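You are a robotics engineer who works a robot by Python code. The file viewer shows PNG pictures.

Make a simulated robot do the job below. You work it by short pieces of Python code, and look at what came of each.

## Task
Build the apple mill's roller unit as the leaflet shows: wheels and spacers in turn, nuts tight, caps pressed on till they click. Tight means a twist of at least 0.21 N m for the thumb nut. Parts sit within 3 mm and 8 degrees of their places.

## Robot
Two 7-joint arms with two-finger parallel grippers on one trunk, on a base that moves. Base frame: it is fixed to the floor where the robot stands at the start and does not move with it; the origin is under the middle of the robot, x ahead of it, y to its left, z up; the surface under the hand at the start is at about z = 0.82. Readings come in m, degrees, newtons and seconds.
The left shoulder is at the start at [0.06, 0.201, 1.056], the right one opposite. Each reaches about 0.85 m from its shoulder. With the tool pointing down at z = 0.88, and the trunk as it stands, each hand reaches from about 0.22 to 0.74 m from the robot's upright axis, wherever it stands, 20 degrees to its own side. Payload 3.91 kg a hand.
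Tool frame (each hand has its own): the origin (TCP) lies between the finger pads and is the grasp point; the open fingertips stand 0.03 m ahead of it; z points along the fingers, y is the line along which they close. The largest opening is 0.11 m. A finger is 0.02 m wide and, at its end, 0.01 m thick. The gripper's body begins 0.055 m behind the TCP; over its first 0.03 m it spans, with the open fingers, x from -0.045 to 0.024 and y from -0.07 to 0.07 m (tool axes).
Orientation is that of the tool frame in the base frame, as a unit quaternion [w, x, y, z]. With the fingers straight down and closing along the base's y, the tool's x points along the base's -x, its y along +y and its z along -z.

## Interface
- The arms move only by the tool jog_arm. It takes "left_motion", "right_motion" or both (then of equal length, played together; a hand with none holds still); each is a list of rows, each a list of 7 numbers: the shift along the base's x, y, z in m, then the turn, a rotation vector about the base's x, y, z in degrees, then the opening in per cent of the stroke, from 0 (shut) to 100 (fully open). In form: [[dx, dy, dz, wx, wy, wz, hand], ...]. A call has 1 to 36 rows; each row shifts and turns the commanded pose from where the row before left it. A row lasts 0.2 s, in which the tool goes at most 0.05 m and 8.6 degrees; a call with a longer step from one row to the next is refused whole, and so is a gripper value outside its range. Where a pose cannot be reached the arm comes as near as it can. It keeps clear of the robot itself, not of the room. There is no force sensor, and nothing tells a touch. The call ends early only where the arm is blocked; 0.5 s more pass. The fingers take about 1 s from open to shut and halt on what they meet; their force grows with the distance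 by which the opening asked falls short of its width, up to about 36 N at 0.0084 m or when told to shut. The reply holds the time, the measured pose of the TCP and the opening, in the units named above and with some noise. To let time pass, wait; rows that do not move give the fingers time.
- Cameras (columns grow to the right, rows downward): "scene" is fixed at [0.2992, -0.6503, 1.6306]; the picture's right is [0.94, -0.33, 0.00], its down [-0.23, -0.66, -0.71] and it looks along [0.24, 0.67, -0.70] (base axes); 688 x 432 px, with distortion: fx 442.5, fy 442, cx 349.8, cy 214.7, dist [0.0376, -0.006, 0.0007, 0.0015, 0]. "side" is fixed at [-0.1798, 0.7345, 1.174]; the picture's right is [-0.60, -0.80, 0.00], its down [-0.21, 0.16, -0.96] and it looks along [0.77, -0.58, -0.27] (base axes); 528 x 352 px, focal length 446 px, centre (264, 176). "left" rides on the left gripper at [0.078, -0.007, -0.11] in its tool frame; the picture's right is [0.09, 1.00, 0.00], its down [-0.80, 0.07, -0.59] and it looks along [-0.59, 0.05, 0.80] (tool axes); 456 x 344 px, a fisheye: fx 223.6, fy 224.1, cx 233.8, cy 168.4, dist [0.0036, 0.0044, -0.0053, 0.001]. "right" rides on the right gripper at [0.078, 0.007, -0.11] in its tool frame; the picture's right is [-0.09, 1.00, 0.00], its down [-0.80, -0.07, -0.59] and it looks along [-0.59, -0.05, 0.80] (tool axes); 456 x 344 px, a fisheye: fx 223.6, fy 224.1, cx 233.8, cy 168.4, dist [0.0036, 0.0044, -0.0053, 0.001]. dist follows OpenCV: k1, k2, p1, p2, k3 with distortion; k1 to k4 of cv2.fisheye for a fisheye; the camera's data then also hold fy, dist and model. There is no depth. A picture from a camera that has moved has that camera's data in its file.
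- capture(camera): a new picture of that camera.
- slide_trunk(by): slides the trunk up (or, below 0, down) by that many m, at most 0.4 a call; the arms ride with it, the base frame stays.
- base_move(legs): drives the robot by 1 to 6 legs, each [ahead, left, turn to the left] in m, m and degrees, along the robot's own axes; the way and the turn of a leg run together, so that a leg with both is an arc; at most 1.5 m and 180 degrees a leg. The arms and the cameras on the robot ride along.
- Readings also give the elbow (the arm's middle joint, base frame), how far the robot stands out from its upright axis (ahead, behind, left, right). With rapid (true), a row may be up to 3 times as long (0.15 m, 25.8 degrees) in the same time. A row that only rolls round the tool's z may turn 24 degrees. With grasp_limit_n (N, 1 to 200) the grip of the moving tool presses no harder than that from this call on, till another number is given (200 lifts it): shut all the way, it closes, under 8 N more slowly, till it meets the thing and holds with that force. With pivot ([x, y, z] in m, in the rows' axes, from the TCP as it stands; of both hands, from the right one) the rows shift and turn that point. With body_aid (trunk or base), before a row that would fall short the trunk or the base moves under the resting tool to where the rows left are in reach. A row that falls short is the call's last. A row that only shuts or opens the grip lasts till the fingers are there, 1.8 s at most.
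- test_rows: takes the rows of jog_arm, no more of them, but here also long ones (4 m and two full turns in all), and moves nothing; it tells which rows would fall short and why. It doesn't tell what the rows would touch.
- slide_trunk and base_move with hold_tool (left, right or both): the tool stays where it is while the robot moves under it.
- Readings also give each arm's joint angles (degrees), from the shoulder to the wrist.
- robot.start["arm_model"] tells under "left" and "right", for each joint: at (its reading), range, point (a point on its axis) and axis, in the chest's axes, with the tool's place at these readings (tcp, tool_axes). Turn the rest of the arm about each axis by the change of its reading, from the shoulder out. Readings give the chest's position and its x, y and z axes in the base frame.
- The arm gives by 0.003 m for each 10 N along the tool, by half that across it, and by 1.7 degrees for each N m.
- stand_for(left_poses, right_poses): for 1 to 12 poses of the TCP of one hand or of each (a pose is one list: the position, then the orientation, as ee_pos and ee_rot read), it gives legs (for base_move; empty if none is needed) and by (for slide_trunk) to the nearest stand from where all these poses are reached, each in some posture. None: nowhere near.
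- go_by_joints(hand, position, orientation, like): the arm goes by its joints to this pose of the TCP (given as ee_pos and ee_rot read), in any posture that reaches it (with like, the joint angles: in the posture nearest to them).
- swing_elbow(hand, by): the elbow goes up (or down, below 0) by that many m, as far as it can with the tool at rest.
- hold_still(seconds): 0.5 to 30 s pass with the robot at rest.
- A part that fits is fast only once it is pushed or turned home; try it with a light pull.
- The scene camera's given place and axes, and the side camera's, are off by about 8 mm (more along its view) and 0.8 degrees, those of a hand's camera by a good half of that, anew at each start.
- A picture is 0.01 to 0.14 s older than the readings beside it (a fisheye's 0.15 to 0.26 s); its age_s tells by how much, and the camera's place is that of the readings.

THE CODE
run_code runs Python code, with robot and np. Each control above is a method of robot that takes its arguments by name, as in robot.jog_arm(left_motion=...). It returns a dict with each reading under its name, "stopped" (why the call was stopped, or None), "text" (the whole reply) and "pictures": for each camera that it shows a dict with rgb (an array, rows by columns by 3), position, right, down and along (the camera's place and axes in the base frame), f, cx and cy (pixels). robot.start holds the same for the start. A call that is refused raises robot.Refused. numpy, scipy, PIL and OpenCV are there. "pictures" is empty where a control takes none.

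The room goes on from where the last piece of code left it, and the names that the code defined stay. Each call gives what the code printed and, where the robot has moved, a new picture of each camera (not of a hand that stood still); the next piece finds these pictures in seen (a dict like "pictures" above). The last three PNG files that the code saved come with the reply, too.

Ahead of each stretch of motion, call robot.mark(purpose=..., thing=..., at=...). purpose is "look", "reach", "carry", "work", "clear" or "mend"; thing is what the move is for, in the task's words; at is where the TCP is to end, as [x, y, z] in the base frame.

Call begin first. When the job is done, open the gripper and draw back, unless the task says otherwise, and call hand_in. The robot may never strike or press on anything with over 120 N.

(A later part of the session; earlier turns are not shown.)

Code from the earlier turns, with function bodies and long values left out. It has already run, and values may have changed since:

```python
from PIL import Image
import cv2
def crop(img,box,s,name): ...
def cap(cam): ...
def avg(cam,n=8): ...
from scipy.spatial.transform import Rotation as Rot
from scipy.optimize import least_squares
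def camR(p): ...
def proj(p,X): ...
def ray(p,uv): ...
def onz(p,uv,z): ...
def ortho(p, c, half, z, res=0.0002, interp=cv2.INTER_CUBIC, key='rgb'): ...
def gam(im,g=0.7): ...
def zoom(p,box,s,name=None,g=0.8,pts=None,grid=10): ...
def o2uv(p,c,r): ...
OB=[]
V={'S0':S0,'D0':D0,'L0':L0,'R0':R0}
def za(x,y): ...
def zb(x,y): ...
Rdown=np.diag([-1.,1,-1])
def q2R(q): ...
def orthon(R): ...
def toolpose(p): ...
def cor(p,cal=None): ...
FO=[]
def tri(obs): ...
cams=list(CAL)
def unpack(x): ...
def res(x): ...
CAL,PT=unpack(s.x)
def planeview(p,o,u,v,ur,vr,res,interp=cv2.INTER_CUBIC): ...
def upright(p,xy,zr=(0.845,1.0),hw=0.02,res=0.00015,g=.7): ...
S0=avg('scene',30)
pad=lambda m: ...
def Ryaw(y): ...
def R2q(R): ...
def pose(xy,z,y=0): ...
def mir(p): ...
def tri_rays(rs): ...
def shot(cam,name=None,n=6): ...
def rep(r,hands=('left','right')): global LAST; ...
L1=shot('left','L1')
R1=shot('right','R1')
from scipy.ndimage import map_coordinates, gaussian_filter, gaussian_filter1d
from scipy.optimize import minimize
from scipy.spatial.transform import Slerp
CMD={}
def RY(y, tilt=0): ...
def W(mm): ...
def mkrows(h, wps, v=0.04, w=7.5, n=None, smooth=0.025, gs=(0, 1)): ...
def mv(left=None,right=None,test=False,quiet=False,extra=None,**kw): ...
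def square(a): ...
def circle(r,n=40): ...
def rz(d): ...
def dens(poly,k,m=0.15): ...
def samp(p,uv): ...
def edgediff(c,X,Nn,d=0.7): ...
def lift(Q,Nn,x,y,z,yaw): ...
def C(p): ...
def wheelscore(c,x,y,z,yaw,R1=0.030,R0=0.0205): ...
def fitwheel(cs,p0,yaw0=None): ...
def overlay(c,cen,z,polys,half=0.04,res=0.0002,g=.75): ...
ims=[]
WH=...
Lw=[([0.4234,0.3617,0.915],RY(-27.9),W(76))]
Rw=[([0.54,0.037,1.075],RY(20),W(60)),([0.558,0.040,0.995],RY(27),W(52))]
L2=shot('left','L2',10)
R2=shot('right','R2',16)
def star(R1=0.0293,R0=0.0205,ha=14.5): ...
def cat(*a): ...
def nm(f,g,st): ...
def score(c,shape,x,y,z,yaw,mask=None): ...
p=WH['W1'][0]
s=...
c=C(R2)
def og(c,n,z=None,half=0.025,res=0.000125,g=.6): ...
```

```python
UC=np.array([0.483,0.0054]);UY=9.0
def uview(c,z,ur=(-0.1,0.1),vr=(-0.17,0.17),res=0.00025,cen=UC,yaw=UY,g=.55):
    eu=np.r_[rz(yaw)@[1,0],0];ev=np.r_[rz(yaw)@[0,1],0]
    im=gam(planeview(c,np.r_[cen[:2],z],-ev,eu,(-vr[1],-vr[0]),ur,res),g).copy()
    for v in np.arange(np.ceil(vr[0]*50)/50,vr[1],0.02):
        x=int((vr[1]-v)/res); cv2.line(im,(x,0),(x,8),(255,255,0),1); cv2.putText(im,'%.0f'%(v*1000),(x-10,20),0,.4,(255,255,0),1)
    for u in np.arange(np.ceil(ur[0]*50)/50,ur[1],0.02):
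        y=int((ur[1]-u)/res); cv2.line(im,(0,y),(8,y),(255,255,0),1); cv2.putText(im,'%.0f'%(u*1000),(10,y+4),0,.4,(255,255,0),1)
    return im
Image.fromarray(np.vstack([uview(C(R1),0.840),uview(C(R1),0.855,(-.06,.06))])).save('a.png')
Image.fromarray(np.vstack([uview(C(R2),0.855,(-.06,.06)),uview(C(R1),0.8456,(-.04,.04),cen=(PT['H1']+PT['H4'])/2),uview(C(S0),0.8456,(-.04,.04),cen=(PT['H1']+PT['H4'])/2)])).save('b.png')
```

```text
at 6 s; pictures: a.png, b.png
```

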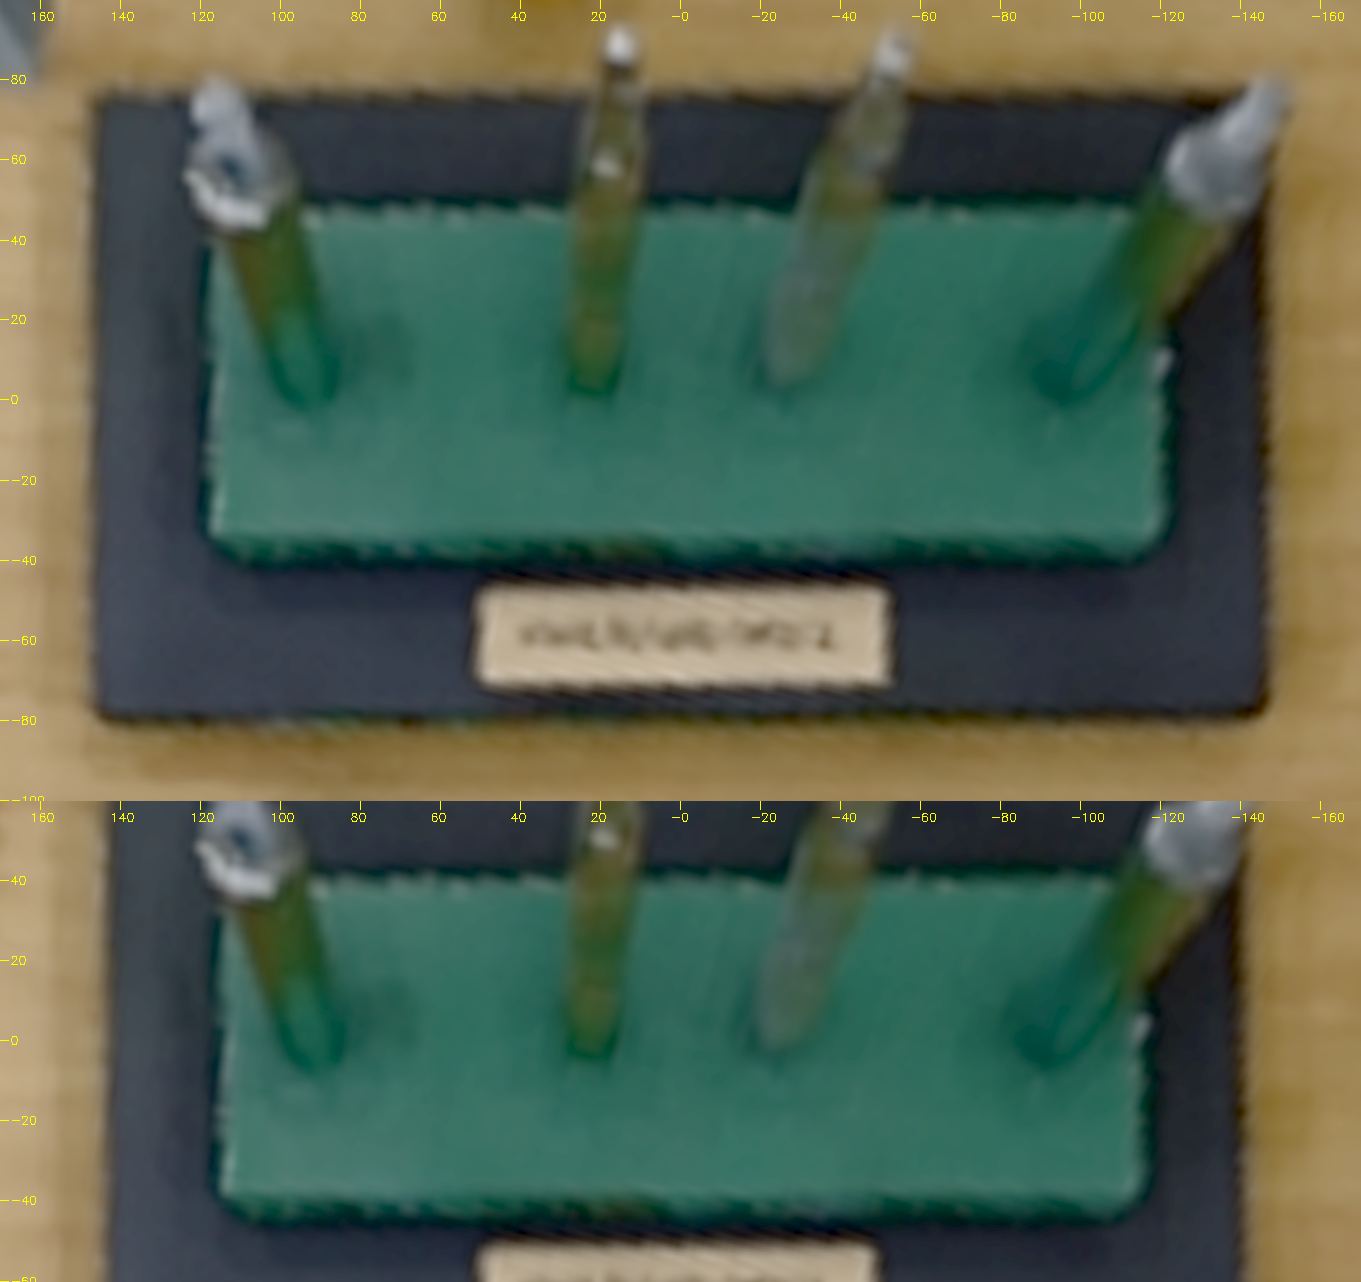

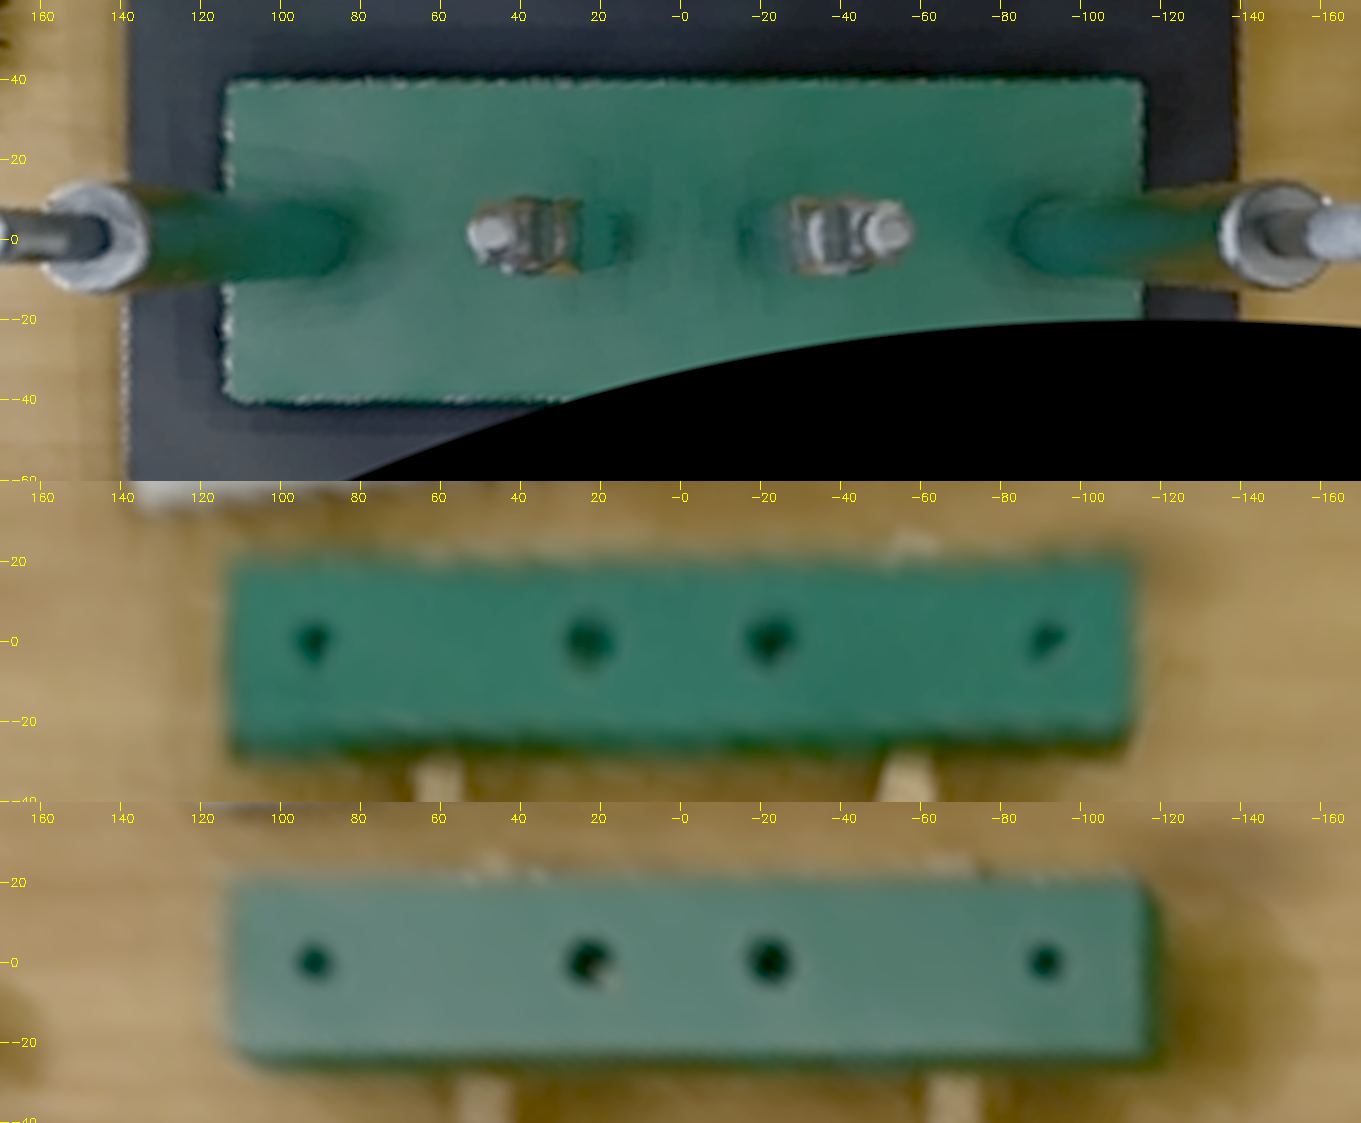

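```python
from scipy.sparse import lil_matrix
MD=dict(ux=483.,uy=5.2,ua=9.0,zt=820.5,bL=292.,bW=154.,bu=-1.,zb=840.,gL=230.,gW=81.,zg=855.,lu=-59.,lL=102.,lW=24.,zl=840.3,pS=91.6,zps=951.,rps=8.5,zpt=976.7,rpt=3.2,sS=22.9,zst=992.3,rst=2.4,
 Bx=683.7,By=16.8,Ba=9.,BL=228.,BW=41.,zB=845.6,rh1=4.1,rh2=5.6,wR1=30.2,wR0=20.7,wha=16.3,hole=12.1,zw=835.5,sR=15.5,zs=835.5)
for n,(p,y) in WH.items(): MD[n+'x'],MD[n+'y'],MD[n+'a']=p[0]*1e3,p[1]*1e3,y
for n,y in dict(Sp1=0,Sp2=-10,Sp3=37,Sp4=-14,Sp5=-12,Sp6=38).items(): MD[n+'x'],MD[n+'y'],MD[n+'a']=PT[n][0]*1e3,PT[n][1]*1e3,y
def rect(L,Wd,ku,kv,m=.06):
    f=np.linspace(-.5+m,.5-m,kv);g=np.linspace(-.5+m*2,.5-m*2,ku)
    Q=np.vstack([np.c_[np.full(kv,Wd/2),f*L],np.c_[np.full(kv,-Wd/2),f*L],np.c_[g*Wd,np.full(ku,L/2)],np.c_[g*Wd,np.full(ku,-L/2)]])
    Nn=np.vstack([[[1,0]]*kv,[[-1,0]]*kv,[[0,1]]*ku,[[0,-1]]*ku]).astype(float); return Q,Nn
CIR=circle(1,16)
def circ(r,cu=0,cv=0): return CIR*r+[cu,cv],CIR
SQ=dens(square(1.),5,.2)
_sc={}
def starpts(a,b,c):
    k=(a,b,c)
    if k not in _sc:
        Q,Nn=dens(star(a,b,c),2,.3); keep=np.array([(i//2)%3!=2 for i in range(len(Q))]); _sc[k]=(Q[keep],Nn[keep])
    return _sc[k]
def sh(s,du,dv=0): return s[0]+[du,dv],s[1]
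def contour(M,o):
    U=(M['ux'],M['uy'])
    if o=='bt': s=lift(*sh(rect(M['bL'],M['bW'],12,22),M['bu']),*U,M['zb'],M['ua'])
    elif o=='bb': s=lift(*sh(rect(M['bL'],M['bW'],12,22),M['bu']),*U,M['zt'],M['ua'])
    elif o=='gt': s=lift(*rect(M['gL'],M['gW'],8,20),*U,M['zg'],M['ua'])
    elif o=='lab': s=lift(*sh(rect(M['lL'],M['lW'],4,12),M['lu']),*U,M['zl'],M['ua'])
    elif o in('psL','psR'): s=lift(*circ(M['rps'],0,M['pS']*(1 if o[-1]=='L' else -1)),*U,M['zps'],M['ua'])
    elif o in('ptL','ptR'): s=lift(*circ(M['rpt'],0,M['pS']*(1 if o[-1]=='L' else -1)),*U,M['zpt'],M['ua'])
    elif o in('stL','stR'): s=lift(*circ(M['rst'],0,M['sS']*(1 if o[-1]=='L' else -1)),*U,M['zst'],M['ua'])
    elif o=='Bt': s=lift(*rect(M['BL'],M['BW'],4,16),M['Bx'],M['By'],M['zB'],M['Ba'])
    elif o=='Bh': s=lift(*cat(circ(M['rh1'],0,M['pS']),circ(M['rh1'],0,-M['pS']),circ(M['rh2'],0,M['sS']),circ(M['rh2'],0,-M['sS'])),M['Bx'],M['By'],M['zB'],M['Ba'])
    elif o[0]=='W': s=lift(*cat(starpts(M['wR1'],M['wR0'],M['wha']),(SQ[0]*M['hole'],SQ[1])),M[o+'x'],M[o+'y'],M['zw'],M[o+'a'])
    elif o[:2]=='Sp': s=lift(*cat(circ(M['sR']),(SQ[0]*M['hole'],SQ[1])),M[o+'x'],M[o+'y'],M['zs'],M[o+'a'])
    return s[0]/1e3,s[1]
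OBJ=['bt','bb','gt','lab','psL','psR','ptL','ptR','stL','stR','Bt','Bh']+list(WH)+['Sp%d'%i for i in range(1,7)]
def upt(u,v,M=None):
    M=M or MD; return (np.array([M['ux'],M['uy']])+rz(M['ua'])@[u,v])/1e3
def cam2(p,d=None,cal=None):
    q=cor(p,cal); d=p.get('dp',np.zeros(6)) if d is None else d
    if np.any(d):
        dR=Rot.from_rotvec(np.radians(d[3:])).as_matrix(); t0=toolpose(p)[0]
        q['position']=t0+dR@(q['position']-t0)+d[:3]/1e3
        for k in('right','down','along'): q[k]=dR@q[k]
    return q
def C(p):
    if 'sp' not in p: samp(p,np.array([[5.,5]]))
    return cam2(p)
def tool2(p):
    t,R=toolpose(p); d=p.get('dp',np.zeros(6)); return t+d[:3]/1e3,Rot.from_rotvec(np.radians(d[3:])).as_matrix()@R
def rayhitbox(o,X,lo,hi):
    d=X-o; d[np.abs(d)<1e-9]=1e-9; a=(np.array(lo)-o)/d;b=(np.array(hi)-o)/d
    t0=np.minimum(a,b).max(1);t1=np.maximum(a,b).min(1); return (t0<t1)&(t0<0.99)&(t1>0)
def rayhitcyl(o,X,c,r,z0,z1):
    hit=np.zeros(len(X),bool)
    for z in np.linspace(z0,z1,30):
        t=(z-o[2])/(X[:,2]-o[2]); P_=o[:2]+t[:,None]*(X[:,:2]-o[:2]); hit|=(np.linalg.norm(P_-c,axis=1)<r)&(t<0.995)&(t>0)
    return hit
STATE=dict(gone=set(),stack=0.855,bar=False)
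def visible(p,c,o,X,Nn):
    uv=proj(c,X);H_,W_=p['rgb'].shape[:2]
    ok=(uv[:,0]>4)&(uv[:,0]<W_-5)&(uv[:,1]>4)&(uv[:,1]<H_-5)&((X-c['position'])@c['along']>0.02)
    front=((c['position']-X)*Nn).sum(1)>0
    if o in('bt','Bt'): ok&=~front
    if o=='bb': ok&=front
    if o[:2] in('pt','st'): ok&=~front
    oc=c['position']
    if p['cam'] in('left','right'):
        ok&=np.hypot(uv[:,0]-233.8,uv[:,1]-168.4)<232
        t,R=tool2(p); Xt=(X-t)@R; ot=(oc-t)@R; w=p.get('w',0.11)/2
        for lo,hi in (((-.013,w-.003,-.06),(.013,w+.022,.034)),((-.013,-w-.022,-.06),(.013,-w+.003,.034)),((-.045,-.078,-.12),(.028,.078,-.052))): ok&=~rayhitbox(ot,Xt.copy(),lo,hi)
        hb=p.get('held')
        if hb is not None: ok&=~rayhitbox(ot,Xt.copy(),*hb)
    st=p.get('state',STATE)
    for v,r,z1 in ((MD['pS'],.011,.951),(-MD['pS'],.011,.951),(MD['sS'],.0095,.992),(-MD['sS'],.0095,.992),(MD['pS'],.005,.978),(-MD['pS'],.005,.978)):
        if X[0,2]<z1-0.004: ok&=~rayhitcyl(oc,X,upt(0,v),r,max(.855,X[0,2]+.002),z1)
    if st['stack']>0.856 and X[0,2]<st['stack']:
        for v in (MD['sS'],-MD['sS']): ok&=~rayhitcyl(oc,X,upt(0,v),.033,.855,st['stack'])
    if st['bar'] and X[0,2]<0.95:
        Ru=np.eye(3);Ru[:2,:2]=rz(MD['ua']);u0=np.r_[upt(0,0),0]
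        ok&=~rayhitbox((oc-u0)@Ru,(X-u0)@Ru,(-.027,-.118,.95),(.027,.118,.98))
    if o in('bt','bb'):
        Ru=np.eye(3);Ru[:2,:2]=rz(MD['ua']);u0=np.r_[upt(0,0),0]
        ok&=~rayhitbox((oc-u0)@Ru,(X-u0)@Ru,(-.044,-.119,.84),(.044,.119,.857))
    return ok
def findedges(c,X,Nn,rng=2.0):
    u=proj(c,X); t=proj(c,X+1e-4*np.cross([0,0,1],Nn))-u; t/=np.linalg.norm(t,axis=-1,keepdims=True)+1e-12
    n=np.stack([t[:,1],-t[:,0]],1); ss=np.arange(-rng,rng+.01,.125); g=0
    for k in(-.7,0,.7):
        b=u[:,None]+k*t[:,None]+ss[None,:,None]*n[:,None]; g=g+samp(c,b+.5*n[:,None])-samp(c,b-.5*n[:,None])
    g=np.linalg.norm(g,axis=-1)/3; i=np.argmax(g*np.exp(-.5*(ss/(1.6*rng))**2),1); ar=np.arange(len(i))
    for _ in range(4):
        j=np.clip(i,1,len(ss)-2); i=np.where(g[ar,j+1]>g[ar,j],j+1,np.where(g[ar,j-1]>g[ar,j],j-1,j))
    gm=g[ar,i]; w=np.clip((gm-4)/14,0,1)*((i>0)&(i<len(ss)-1))
    return u+ss[i][:,None]*n,n,w
def matches(p,rng,objs=None,maxd=None):
    c=C(p);out=[]
    maxd=maxd or (0.55 if p['cam'] in('left','right') else 1.25)
    for o in objs or OBJ:
        if o in p.get('state',STATE)['gone']: continue
        X,Nn=contour(MD,o); ok=visible(p,c,o,X,Nn); dist=np.linalg.norm(X-c['position'],axis=1)
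        ok&=(dist<maxd)&((c['position'][2]-X[:,2])/dist>0.35)
        if o[:2] in('pt','st','ps'): ok&=dist<0.26
        if ok.sum()<3: continue
        e,n,w=findedges(c,X[ok],Nn[ok],rng); idx=np.where(ok)[0]; k=w>0
        if k.sum()>=3: out.append((o,idx[k],e[k],n[k],w[k]))
    return out
SIGP=np.array([1.1,1.1,1.1,.15,.15,.15])
def locate(p,rngs=(3,2,1.5),objs=None):
    p.setdefault('dp',np.zeros(6))
    for rng in rngs:
        ms=matches(p,rng,objs)
        if not ms: return
        X=np.vstack([contour(MD,o)[0][i] for o,i,e,n,w in ms]);E,Nn,Wt=[np.concatenate([m[k] for m in ms]) for k in(2,3,4)]
        def f(d):
            r=((proj(cam2(p,d),X)-E)*Nn).sum(1)/.4; return np.r_[Wt*np.sign(r)*np.sqrt(np.log1p(r*r)+1e-12),d/SIGP]
        p['dp']=least_squares(f,p['dp'],max_nfev=25).x
    r=((proj(cam2(p),X)-E)*Nn).sum(1); p['fit']=(len(r),round(float(np.median(np.abs(r))),2))
def showfit(p,name,s=3):
    c=C(p);im=np.ascontiguousarray(cv2.resize(gam(p['rgb'],.7),None,fx=s,fy=s,interpolation=cv2.INTER_CUBIC))
    for o,i,e,n,w in matches(p,1.5):
        for q in proj(c,contour(MD,o)[0][i]): cv2.circle(im,(int(round((q[0]+.5)*s-.5)),int(round((q[1]+.5)*s-.5))),1,(255,0,255),-1)
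    Image.fromarray(im).save(name)
import copy,time
for k,w in dict(L0=.11,R0=.11,L1=.11,R1=.11,L2=.076,R2=.052).items():
    V[k]['w']=w;V[k]['state']=copy.deepcopy(STATE);locate(V[k]);print(k,V[k]['dp'],V[k]['fit'])
showfit(R2,'a.png');showfit(L2,'b.png');showfit(R1,'c.png')
```

```text
L0 [ 0.272   0.3541 -0.1172  0.0098 -0.0097  0.0478] (99, 0.24)
R0 [ 0.1024 -0.0203 -0.8151  0.0107  0.0086 -0.0912] (118, 0.25)
L1 [-0.0993  0.3675 -0.1908 -0.074   0.0383  0.0097] (161, 0.24)
R1 [-0.2742 -0.1405 -1.1235  0.0323 -0.0234 -0.1016] (165, 0.25)
L2 [ 0.8536 -1.2824  0.473  -0.0655  0.1304 -0.1092] (174, 0.25)
R2 [ 0.0318  0.0514  0.1569  0.0193 -0.0865 -0.0657] (381, 0.29)
at 6 s; pictures: a.png, b.png, c.png
```

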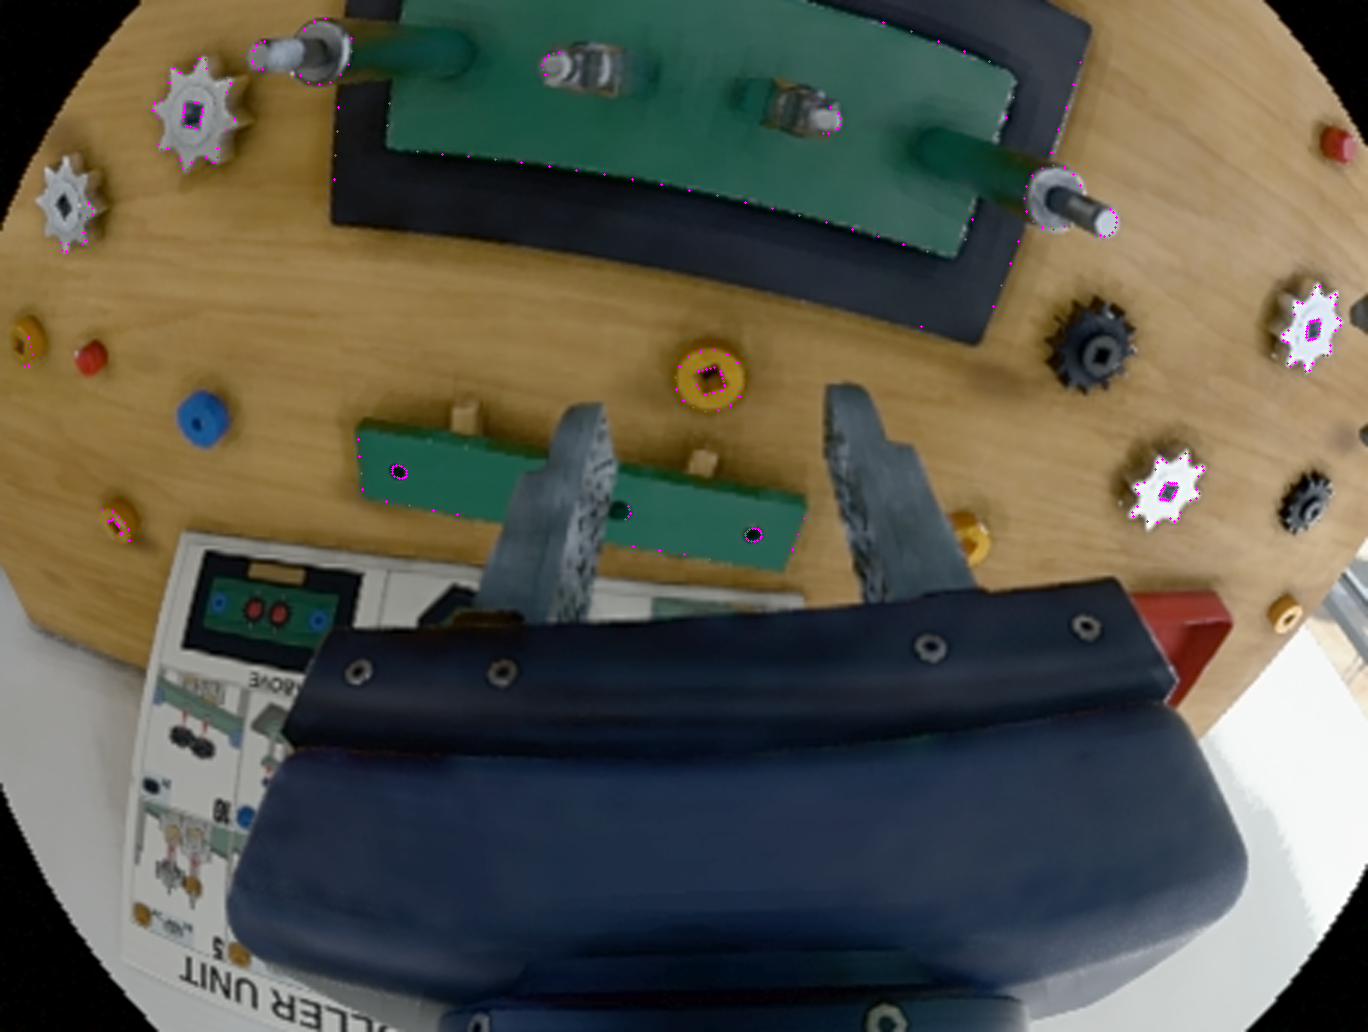

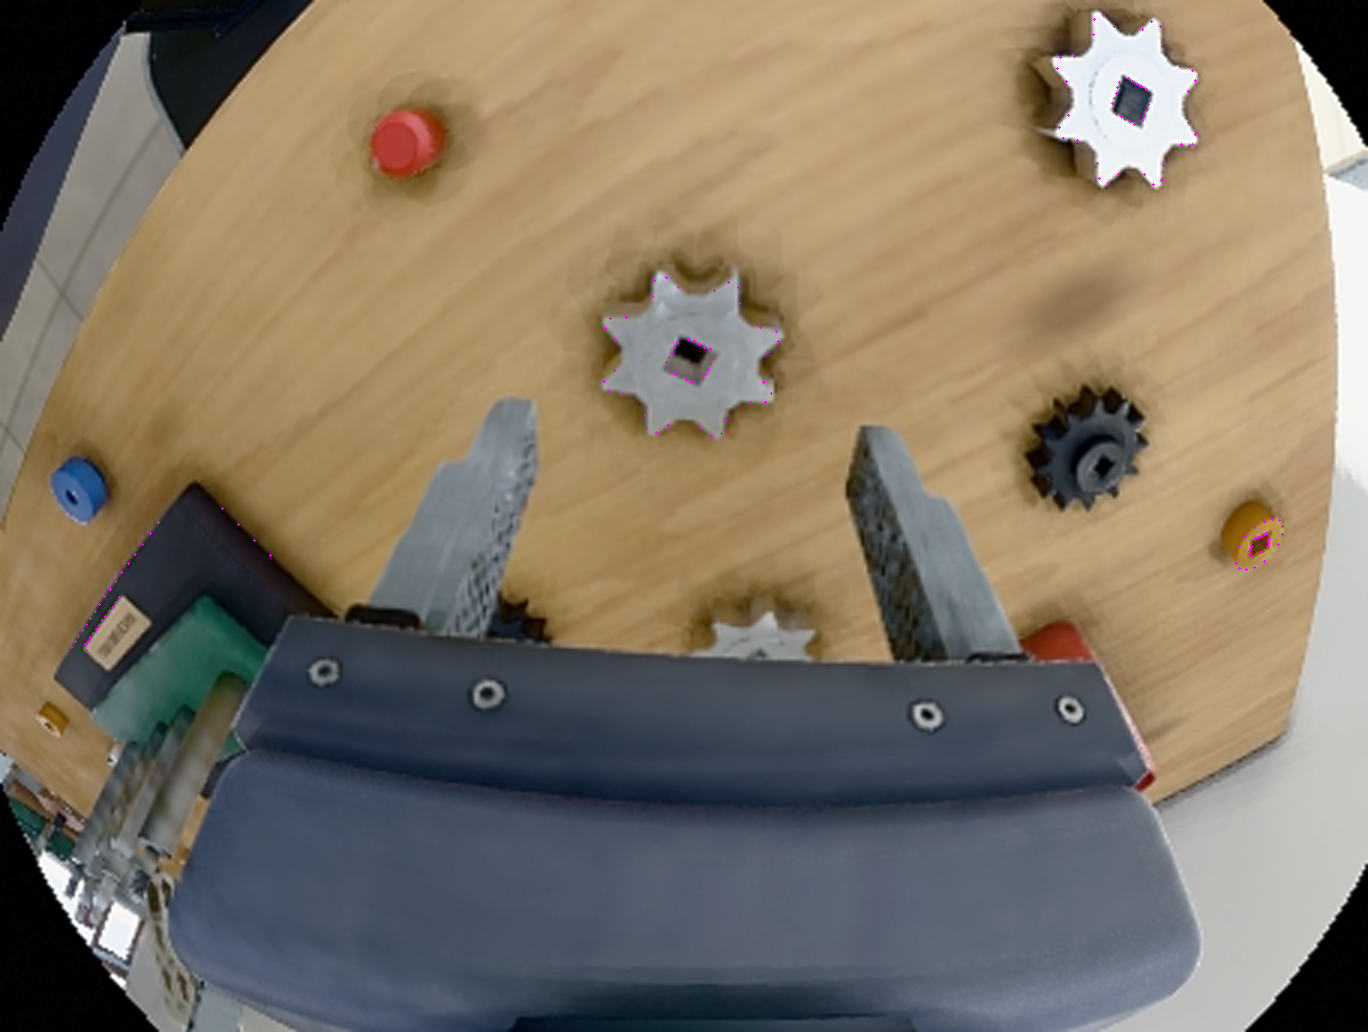

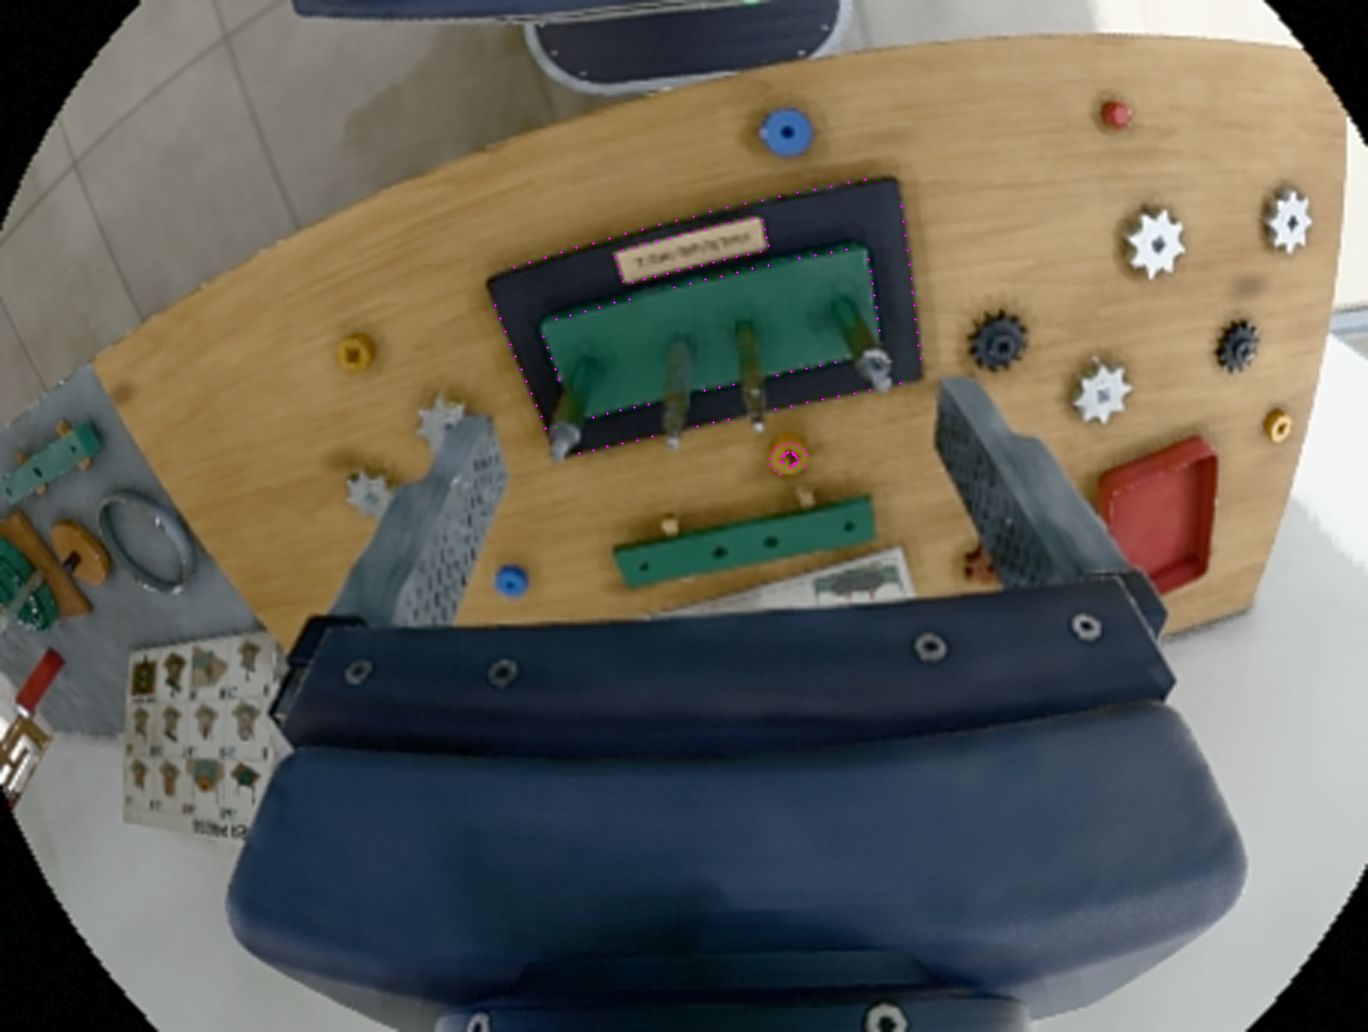

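```python
def findedges3(c,X,T,rng=2.0):
    u=proj(c,X); t=proj(c,X+1e-4*T)-u; t/=np.linalg.norm(t,axis=-1,keepdims=True)+1e-12
    n=np.stack([t[:,1],-t[:,0]],1); ss=np.arange(-rng,rng+.01,.125); g=0
    for k in(-1.5,0,1.5):
        b=u[:,None]+k*t[:,None]+ss[None,:,None]*n[:,None]; g=g+samp(c,b+.5*n[:,None])-samp(c,b-.5*n[:,None])
    g=np.linalg.norm(g,axis=-1)/3; i=np.argmax(g,1); gm=g[np.arange(len(i)),i]
    return u+ss[i][:,None]*n,n,np.clip((gm-4)/14,0,1)*((i>0)&(i<len(ss)-1))
MD.update(fw0=9.6,fw1=10.,fz=30.,fy=0.)
def fingers(M,w):
    X=[];T=[]
    for s in(1,-1):
        y=s*(w/2*1e3+M['fy'])
        for z in np.linspace(-4,26,8): X.append([-(M['fw0']+(M['fw1']-M['fw0'])*(30-z)/60),y,z]);T.append([0,0,1])
        for z in np.linspace(-25,26,8): X.append([(M['fw0']+(M['fw1']-M['fw0'])*(30-z)/60),y,z]);T.append([0,0,1])
        for x in np.linspace(-7,7,6): X.append([x,y,M['fz']]);T.append([1,0,0])
        for d in (1.5,2.5,3.5): X.append([M['fw0'],y+s*d,M['fz']]);T.append([0,1,0])
    return np.array(X)/1e3,np.array(T,float)
def tcam(p,cal=None): # camera in the tool frame
    q=cor(p,cal);t,R=toolpose(p); q['position']=(q['position']-t)@R
    for k in('right','down','along'): q[k]=q[k]@R
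    return q
def globalba(views,fviews,iters=2,rng=1.75):
    global MD,CAL
    keys=list(MD); M0=dict(MD)
    for it in range(iters):
        ms={k:matches(V[k],rng) for k in views}
        fm={}
        for k in fviews:
            C(V[k]);X,T=fingers(MD,V[k]['w']); fm[k]=findedges3(tcam(V[k]),X,T,2.5)
        hv=[k for k in views if V[k]['cam'] in('left','right')]
        x0=np.r_[[MD[k] for k in keys],np.concatenate([np.r_[CAL[c][:3]*1e3,np.degrees(CAL[c][3:])] for c in cams]),np.concatenate([V[k].get('dp',np.zeros(6)) for k in hv])]
        nk=len(keys)
        def unp(x):
            return dict(zip(keys,x[:nk])),{c:np.r_[x[nk+6*i:nk+6*i+3]/1e3,np.radians(x[nk+6*i+3:nk+6*i+6])] for i,c in enumerate(cams)},{k:x[nk+24+6*i:nk+30+6*i] for i,k in enumerate(hv)}
        def f(x):
            M,cal,dp=unp(x); con={o:contour(M,o)[0] for o in OBJ}; R_=[];Wt=[];pr=[]
            for k in views:
                if not ms[k]: continue
                c=cam2(V[k],dp.get(k,np.zeros(6)),cal)
                X=np.vstack([con[m[0]][m[1]] for m in ms[k]]);E,Nn,w=[np.concatenate([m[j] for m in ms[k]]) for j in(2,3,4)]
                R_.append(((proj(c,X)-E)*Nn).sum(1)/.45);Wt.append(w*.6)
            for k in fviews:
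                E,Nn,w=fm[k]; R_.append(((proj(tcam(V[k],cal),fingers(M,V[k]['w'])[0])-E)*Nn).sum(1)/.45);Wt.append(w*.5)
            for v,h,tp,uv,s in FO:
                if v in('S0','D0'):
                    t,R=toolpose(V[h]);t=t+dp[h][:3]/1e3; R_.append((proj(cor(V[v],cal),t+R@tp)-uv)/.8);Wt.append(np.ones(2))
            for v,n,uv,s in OB:
                if v in('S0','D0'):
                    if n in('PL','PR','SL','SR'):
                        X=np.r_[upt(0,M['pS' if n[0]=='P' else 'sS']*(1 if n[1]=='L' else -1),M),M['zpt' if n[0]=='P' else 'zst']/1e3]
                    elif n+'x' in M: X=np.array([M[n+'x'],M[n+'y'],M['zw']])/1e3
                    else: continue
                    R_.append((proj(cor(V[v],cal),X)-uv)/.4);Wt.append(np.ones(2))
            r=np.concatenate(R_);w=np.concatenate(Wt)
            for c in cams: pr.append(cal[c]/((1 if c in('scene','side') else .55)*np.array([.006,.006,.01,.012,.012,.012])))
            for k in hv: pr.append(dp[k]/SIGP)
            pr.append([(M[k]-M0[k])/5 for k in keys]); pr.append([(M['fz']-30)/.4,M['fy']/.2,(M['fw1']-10)/.3])
            return np.r_[r,np.concatenate(pr)],np.r_[w,-np.ones(sum(len(a) for a in pr))]
        x=x0.copy(); r,w=f(x); J=np.stack([(f(x+1e-3*np.eye(len(x))[i])[0]-r)/1e-3 for i in range(len(x))],1)
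        for _ in range(8):
            r,w=f(x); ww=np.where(w<0,1,w**2/(1+r*r)); Hs=J.T@(J*ww[:,None]); x=x-np.linalg.solve(Hs,J.T@(ww*r))
        MD,CAL,dp=unp(x)
        for k in hv: V[k]['dp']=dp[k]
    sd=np.sqrt(np.diag(np.linalg.inv(Hs)))
    print({k:(round(MD[k],2),round(sd[i],2)) for i,k in enumerate(keys)}.__repr__().replace('np.float64',''))
    for i,c in enumerate(cams): print(c,CAL[c][:3]*1e3,np.degrees(CAL[c][3:]),sd[nk+6*i:nk+6*i+6].round(2))
    for k in hv: print(k,V[k]['dp'].round(2))
for k in('S0','D0'): V[k]['state']=copy.deepcopy(STATE)
t0=time.time();globalba(['S0','D0','L0','R0','L1','R1','L2','R2'],['L1','R1','L2','R2']);print(time.time()-t0)
ims=[]
for p in(L2,R2): ims.append(zoom(p,(140,115,340,215),7,g=.6,pts=proj(tcam(p),fingers(MD,p['w'])[0])))
Image.fromarray(np.vstack(ims)).save('a.png')
```

```text
{'ux': ((483.41), (0.64)), 'uy': ((5.55), (0.62)), 'ua': ((9.09), (0.11)), 'zt': ((821.39), (0.96)), 'bL': ((296.95), (1.04)), 'bW': ((157.25), (0.65)), 'bu': ((0.02), (0.26)), 'zb': ((836.04), (1.24)), 'gL': ((230.15), (0.72)), 'gW': ((80.05), (0.35)), 'zg': ((854.54), (0.92)), 'lu': ((-59.51), (0.4)), 'lL': ((101.68), (0.79)), 'lW': ((23.96), (0.41)), 'zl': ((839.4), (1.19)), 'pS': ((91.75), (0.32)), 'zps': ((950.87), (0.94)), 'rps': ((8.07), (0.16)), 'zpt': ((977.22), (0.79)), 'rpt': ((3.04), (0.23)), 'sS': ((23.45), (0.26)), 'zst': ((992.46), (0.85)), 'rst': ((1.83), (0.19)), 'Bx': ((683.44), (0.95)), 'By': ((16.6), (0.78)), 'Ba': ((9.03), (0.2)), 'BL': ((227.85), (1.16)), 'BW': ((42.05), (1.0)), 'zB': ((845.32), (1.0)), 'rh1': ((3.92), (0.21)), 'rh2': ((4.86), (0.37)), 'wR1': ((31.47), (0.43)), 'wR0': ((20.89), (1.8)), 'wha': ((16.37), (4.67)), 'hole': ((11.72), (0.16)), 'zw': ((834.53), (0.82)), 'sR': ((15.04), (0.16)), 'zs': ((834.94),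 (0.92)), 'W1x': ((388.16), (0.82)), 'W1y': ((516.51), (0.88)), 'W1a': ((54.38), (0.33)), 'W2x': ((422.99), (0.69)), 'W2y': ((361.69), (0.65)), 'W2a': ((39.76), (0.32)), 'W3x': ((558.08), (0.81)), 'W3y': ((333.6), (0.75)), 'W3a': ((15.52), (0.73)), 'W5x': ((547.31), (0.91)), 'W5y': ((-219.08), (0.96)), 'W5a': ((-1.98), (0.53)), 'W6x': ((607.33), (1.1)), 'W6y': ((-317.27), (1.14)), 'W6a': ((44.96), (0.69)), 'Sp1x': ((598.59), (1.27)), 'Sp1y': ((580.52), (1.11)), 'Sp1a': ((1.85), (4.07)), 'Sp2x': ((642.31), (0.95)), 'Sp2y': ((228.21), (0.95)), 'Sp2a': ((-9.08), (4.71)), 'Sp3x': ((602.02), (0.76)), 'Sp3y': ((57.54), (0.68)), 'Sp3a': ((40.8), (3.71)), 'Sp4x': ((469.57), (0.96)), 'Sp4y': ((-281.75), (1.07)), 'Sp4a': ((-15.4), (4.27)), 'Sp5x': ((710.26), (1.32)), 'Sp5y': ((-379.11), (1.32)), 'Sp5a': ((-12.69), (4.28)), 'Sp6x': ((838.69), (1.46)), 'Sp6y': ((-304.94), (1.29)), 'Sp6a': ((39.9), (4.19)), 'fw0': ((9.39), (0.19)), 'fw1': ((9.78), (0.22)), 'fz': ((29.93), (0.38)), 'fy': ((0.2), (0.14))}
scene [7.1076 4.3826 4.3577] [ 1.4139 -0.017   0.1178] [1.97 1.78 2.22 0.09 0.1  0.1 ]
side [ 0.1803 -1.8786  2.9993] [-0.1644 -0.135  -0.174 ] [1.6  1.18 1.86 0.07 0.1  0.07]
left [ 1.0208 -5.6829  0.0049] [ 0.0272 -0.208  -0.0545] [0.37 0.5  0.59 0.14 0.13 0.11]
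right [-2.8378 -0.8211 -3.3806] [ 0.0745  0.2117 -0.1841] [0.34 0.46 0.64 0.11 0.11 0.11]
L0 [-0.1   0.3   0.3   0.03 -0.01  0.03]
R0 [0.19 0.26 0.23 0.04 0.02 0.  ]
L1 [-0.31  0.07 -0.11  0.    0.01 -0.  ]
R1 [-0.22  0.28  0.12  0.02  0.   -0.01]
L2 [ 0.09 -1.31  0.11 -0.01 -0.02 -0.06]
R2 [ 0.19  0.42 -0.29  0.01 -0.03 -0.03]
9.758145332336426
at 6 s; pictures: a.png
```

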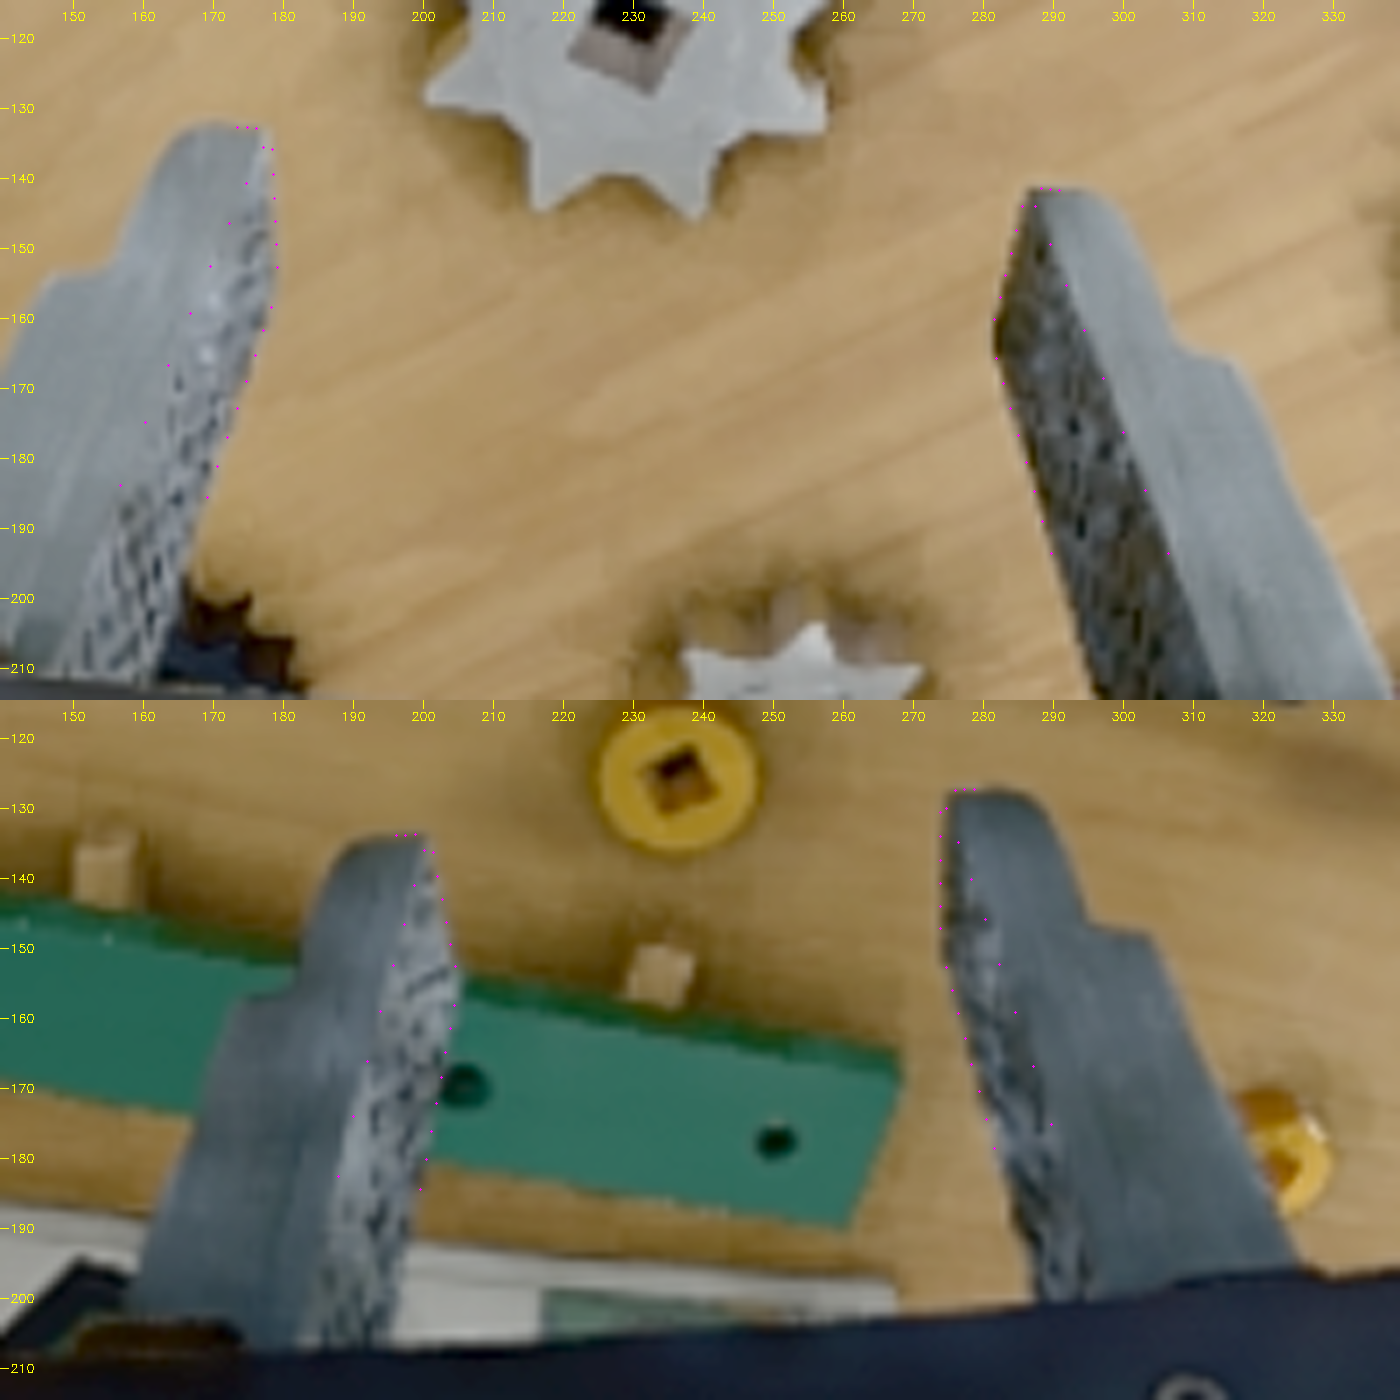

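```python
def samp(p,uv):
    if 'sp' not in p:
        from scipy.ndimage import spline_filter
        f=p.get('f32',p['rgb'].astype(np.float32)); p['sp']=[spline_filter(gaussian_filter(f[...,k],0.4)) for k in range(3)]
    return np.stack([map_coordinates(s,[uv[...,1],uv[...,0]],order=3,prefilter=False,mode='nearest') for s in p['sp']],-1)
for p in V.values(): p.pop('sp',None)
MD['wha']=16.;MD['wR1']=30.2;MD['wR0']=20.6
globalba(['S0','D0','L0','R0','L1','R1','L2','R2'],['L1','R1','L2','R2'])
CNT={'left':2,'right':2}; HELD={'left':None,'right':None}
def sync(h,n=6,objs=None,setcmd=True,loc=True):
    CNT[h]+=1; name=h[0].upper()+str(CNT[h]); p=shot(h,name,n); p['w']=LAST[h+'_width']; p['state']=copy.deepcopy(STATE); p['held']=HELD[h]; p['dp']=np.zeros(6)
    if loc: locate(p,objs=objs)
    t,R=tool2(p)
    print(name,'fit',p.get('fit'),'dp',p['dp'].round(2),'true-cmd',((t-CMD[h][0])*1e3).round(2),Rot.from_matrix(R@CMD[h][1].T).as_rotvec(degrees=True).round(2),'read-true',((np.array(LAST[h+'_ee_pos'])-t)*1e3).round(1))
    if setcmd: CMD[h][0]=t;CMD[h][1]=R
    return p
for h,p in(('left',L2),('right',R2)): CMD[h][0],CMD[h][1]=tool2(p)
def part(n): return np.array([MD[n+'x'],MD[n+'y']])/1e3
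s=part('Sp3')
Rw=[(np.r_[s+[-.004,-.002],0.955],RY(42),None),(np.r_[s,0.875],RY(45),W(48))]
robot.mark(purpose='reach',thing='spacer',at=[s[0],s[1],0.853])
r=mv(right=Rw)
p=sync('right');showfit(p,'a.png')
```

```text
{'ux': ((483.43), (0.64)), 'uy': ((5.57), (0.62)), 'ua': ((9.1), (0.11)), 'zt': ((821.09), (0.95)), 'bL': ((297.74), (1.03)), 'bW': ((157.94), (0.65)), 'bu': ((0.0), (0.26)), 'zb': ((835.93), (1.23)), 'gL': ((229.3), (0.73)), 'gW': ((79.35), (0.34)), 'zg': ((854.53), (0.94)), 'lu': ((-59.79), (0.4)), 'lL': ((100.39), (0.77)), 'lW': ((22.71), (0.41)), 'zl': ((839.42), (1.17)), 'pS': ((91.78), (0.32)), 'zps': ((951.47), (0.95)), 'rps': ((8.18), (0.17)), 'zpt': ((977.07), (0.79)), 'rpt': ((2.99), (0.23)), 'sS': ((23.36), (0.26)), 'zst': ((992.32), (0.85)), 'rst': ((1.86), (0.19)), 'Bx': ((683.53), (0.95)), 'By': ((16.6), (0.77)), 'Ba': ((9.04), (0.19)), 'BL': ((228.67), (1.18)), 'BW': ((43.11), (0.99)), 'zB': ((845.21), (0.99)), 'rh1': ((4.29), (0.2)), 'rh2': ((5.57), (0.35)), 'wR1': ((31.14), (0.41)), 'wR0': ((20.68), (1.83)), 'wha': ((16.03), (4.66)), 'hole': ((12.17), (0.15)), 'zw': ((834.34), (0.82)), 'sR': ((14.97), (0.15)), 'zs': ((834.81), (0.91)), 'W1x': ((388.13), (0.81)), 'W1y': ((516.82), (0.88)), 'W1a': ((54.43), (0.32)), 'W2x': ((422.97), (0.68)), 'W2y': ((361.95), (0.65)), 'W2a': ((39.74), (0.31)), 'W3x': ((558.16), (0.8)), 'W3y': ((333.9), (0.75)), 'W3a': ((15.71), (0.69)), 'W5x': ((547.29), (0.91)), 'W5y': ((-219.0), (0.95)), 'W5a': ((-1.91), (0.52)), 'W6x': ((607.41), (1.09)), 'W6y': ((-317.35), (1.14)), 'W6a': ((45.15), (0.68)), 'Sp1x': ((598.72), (1.26)), 'Sp1y': ((580.79), (1.11)), 'Sp1a': ((3.09), (4.01)), 'Sp2x': ((642.39), (0.94)), 'Sp2y': ((228.36), (0.94)), 'Sp2a': ((-8.38), (4.67)), 'Sp3x': ((602.02), (0.76)), 'Sp3y': ((57.49), (0.67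)), 'Sp3a': ((44.14), (3.44)), 'Sp4x': ((469.5), (0.96)), 'Sp4y': ((-281.82), (1.06)), 'Sp4a': ((-16.53), (4.2)), 'Sp5x': ((710.33), (1.32)), 'Sp5y': ((-379.23), (1.31)), 'Sp5a': ((-12.88), (4.2)), 'Sp6x': ((838.79), (1.45)), 'Sp6y': ((-305.03), (1.29)), 'Sp6a': ((41.68), (4.14)), 'fw0': ((9.47), (0.18)), 'fw1': ((9.84), (0.21)), 'fz': ((29.95), (0.37)), 'fy': ((0.19), (0.14))}
scene [6.7934 4.5391 4.0748] [ 1.4085 -0.0341  0.1258] [1.96 1.78 2.21 0.09 0.1  0.1 ]
side [ 0.1257 -1.7411  2.5911] [-0.1638 -0.1326 -0.1811] [1.6  1.17 1.85 0.07 0.1  0.07]
left [ 0.9837 -5.6911 -0.0067] [ 0.0216 -0.231  -0.0622] [0.37 0.49 0.58 0.14 0.13 0.1 ]
right [-2.8095 -0.9248 -3.3459] [ 0.0869  0.1998 -0.1889] [0.33 0.45 0.62 0.11 0.11 0.11]
L0 [-0.1   0.34  0.26  0.03 -0.01  0.04]
R0 [0.11 0.19 0.17 0.02 0.01 0.03]
L1 [-0.3   0.12 -0.1  -0.01  0.01  0.01]
R1 [-0.27  0.17  0.1   0.01  0.01 -0.  ]
L2 [ 0.11 -1.11  0.04 -0.03 -0.   -0.07]
R2 [ 0.21  0.42 -0.35  0.01 -0.04 -0.05]
t 7.7 stopped None
  right [0.6011, 0.0568, 0.875] [0.0, -0.385, 0.923, -0.001] w 0.0482 j [-30.5, 63.0, -3.2, 71.6, -17.8, 56.5, -5.2]
R3 fit (115, 0.21) dp [-0.67 -1.87 -0.96 -0.06  0.01 -0.06] true-cmd [-1.1  -1.04 -0.22] [-0.23 -0.08  0.27] read-true [0.2 0.4 0.2]
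at 8 s; pictures: scene, right, side, a.png
```

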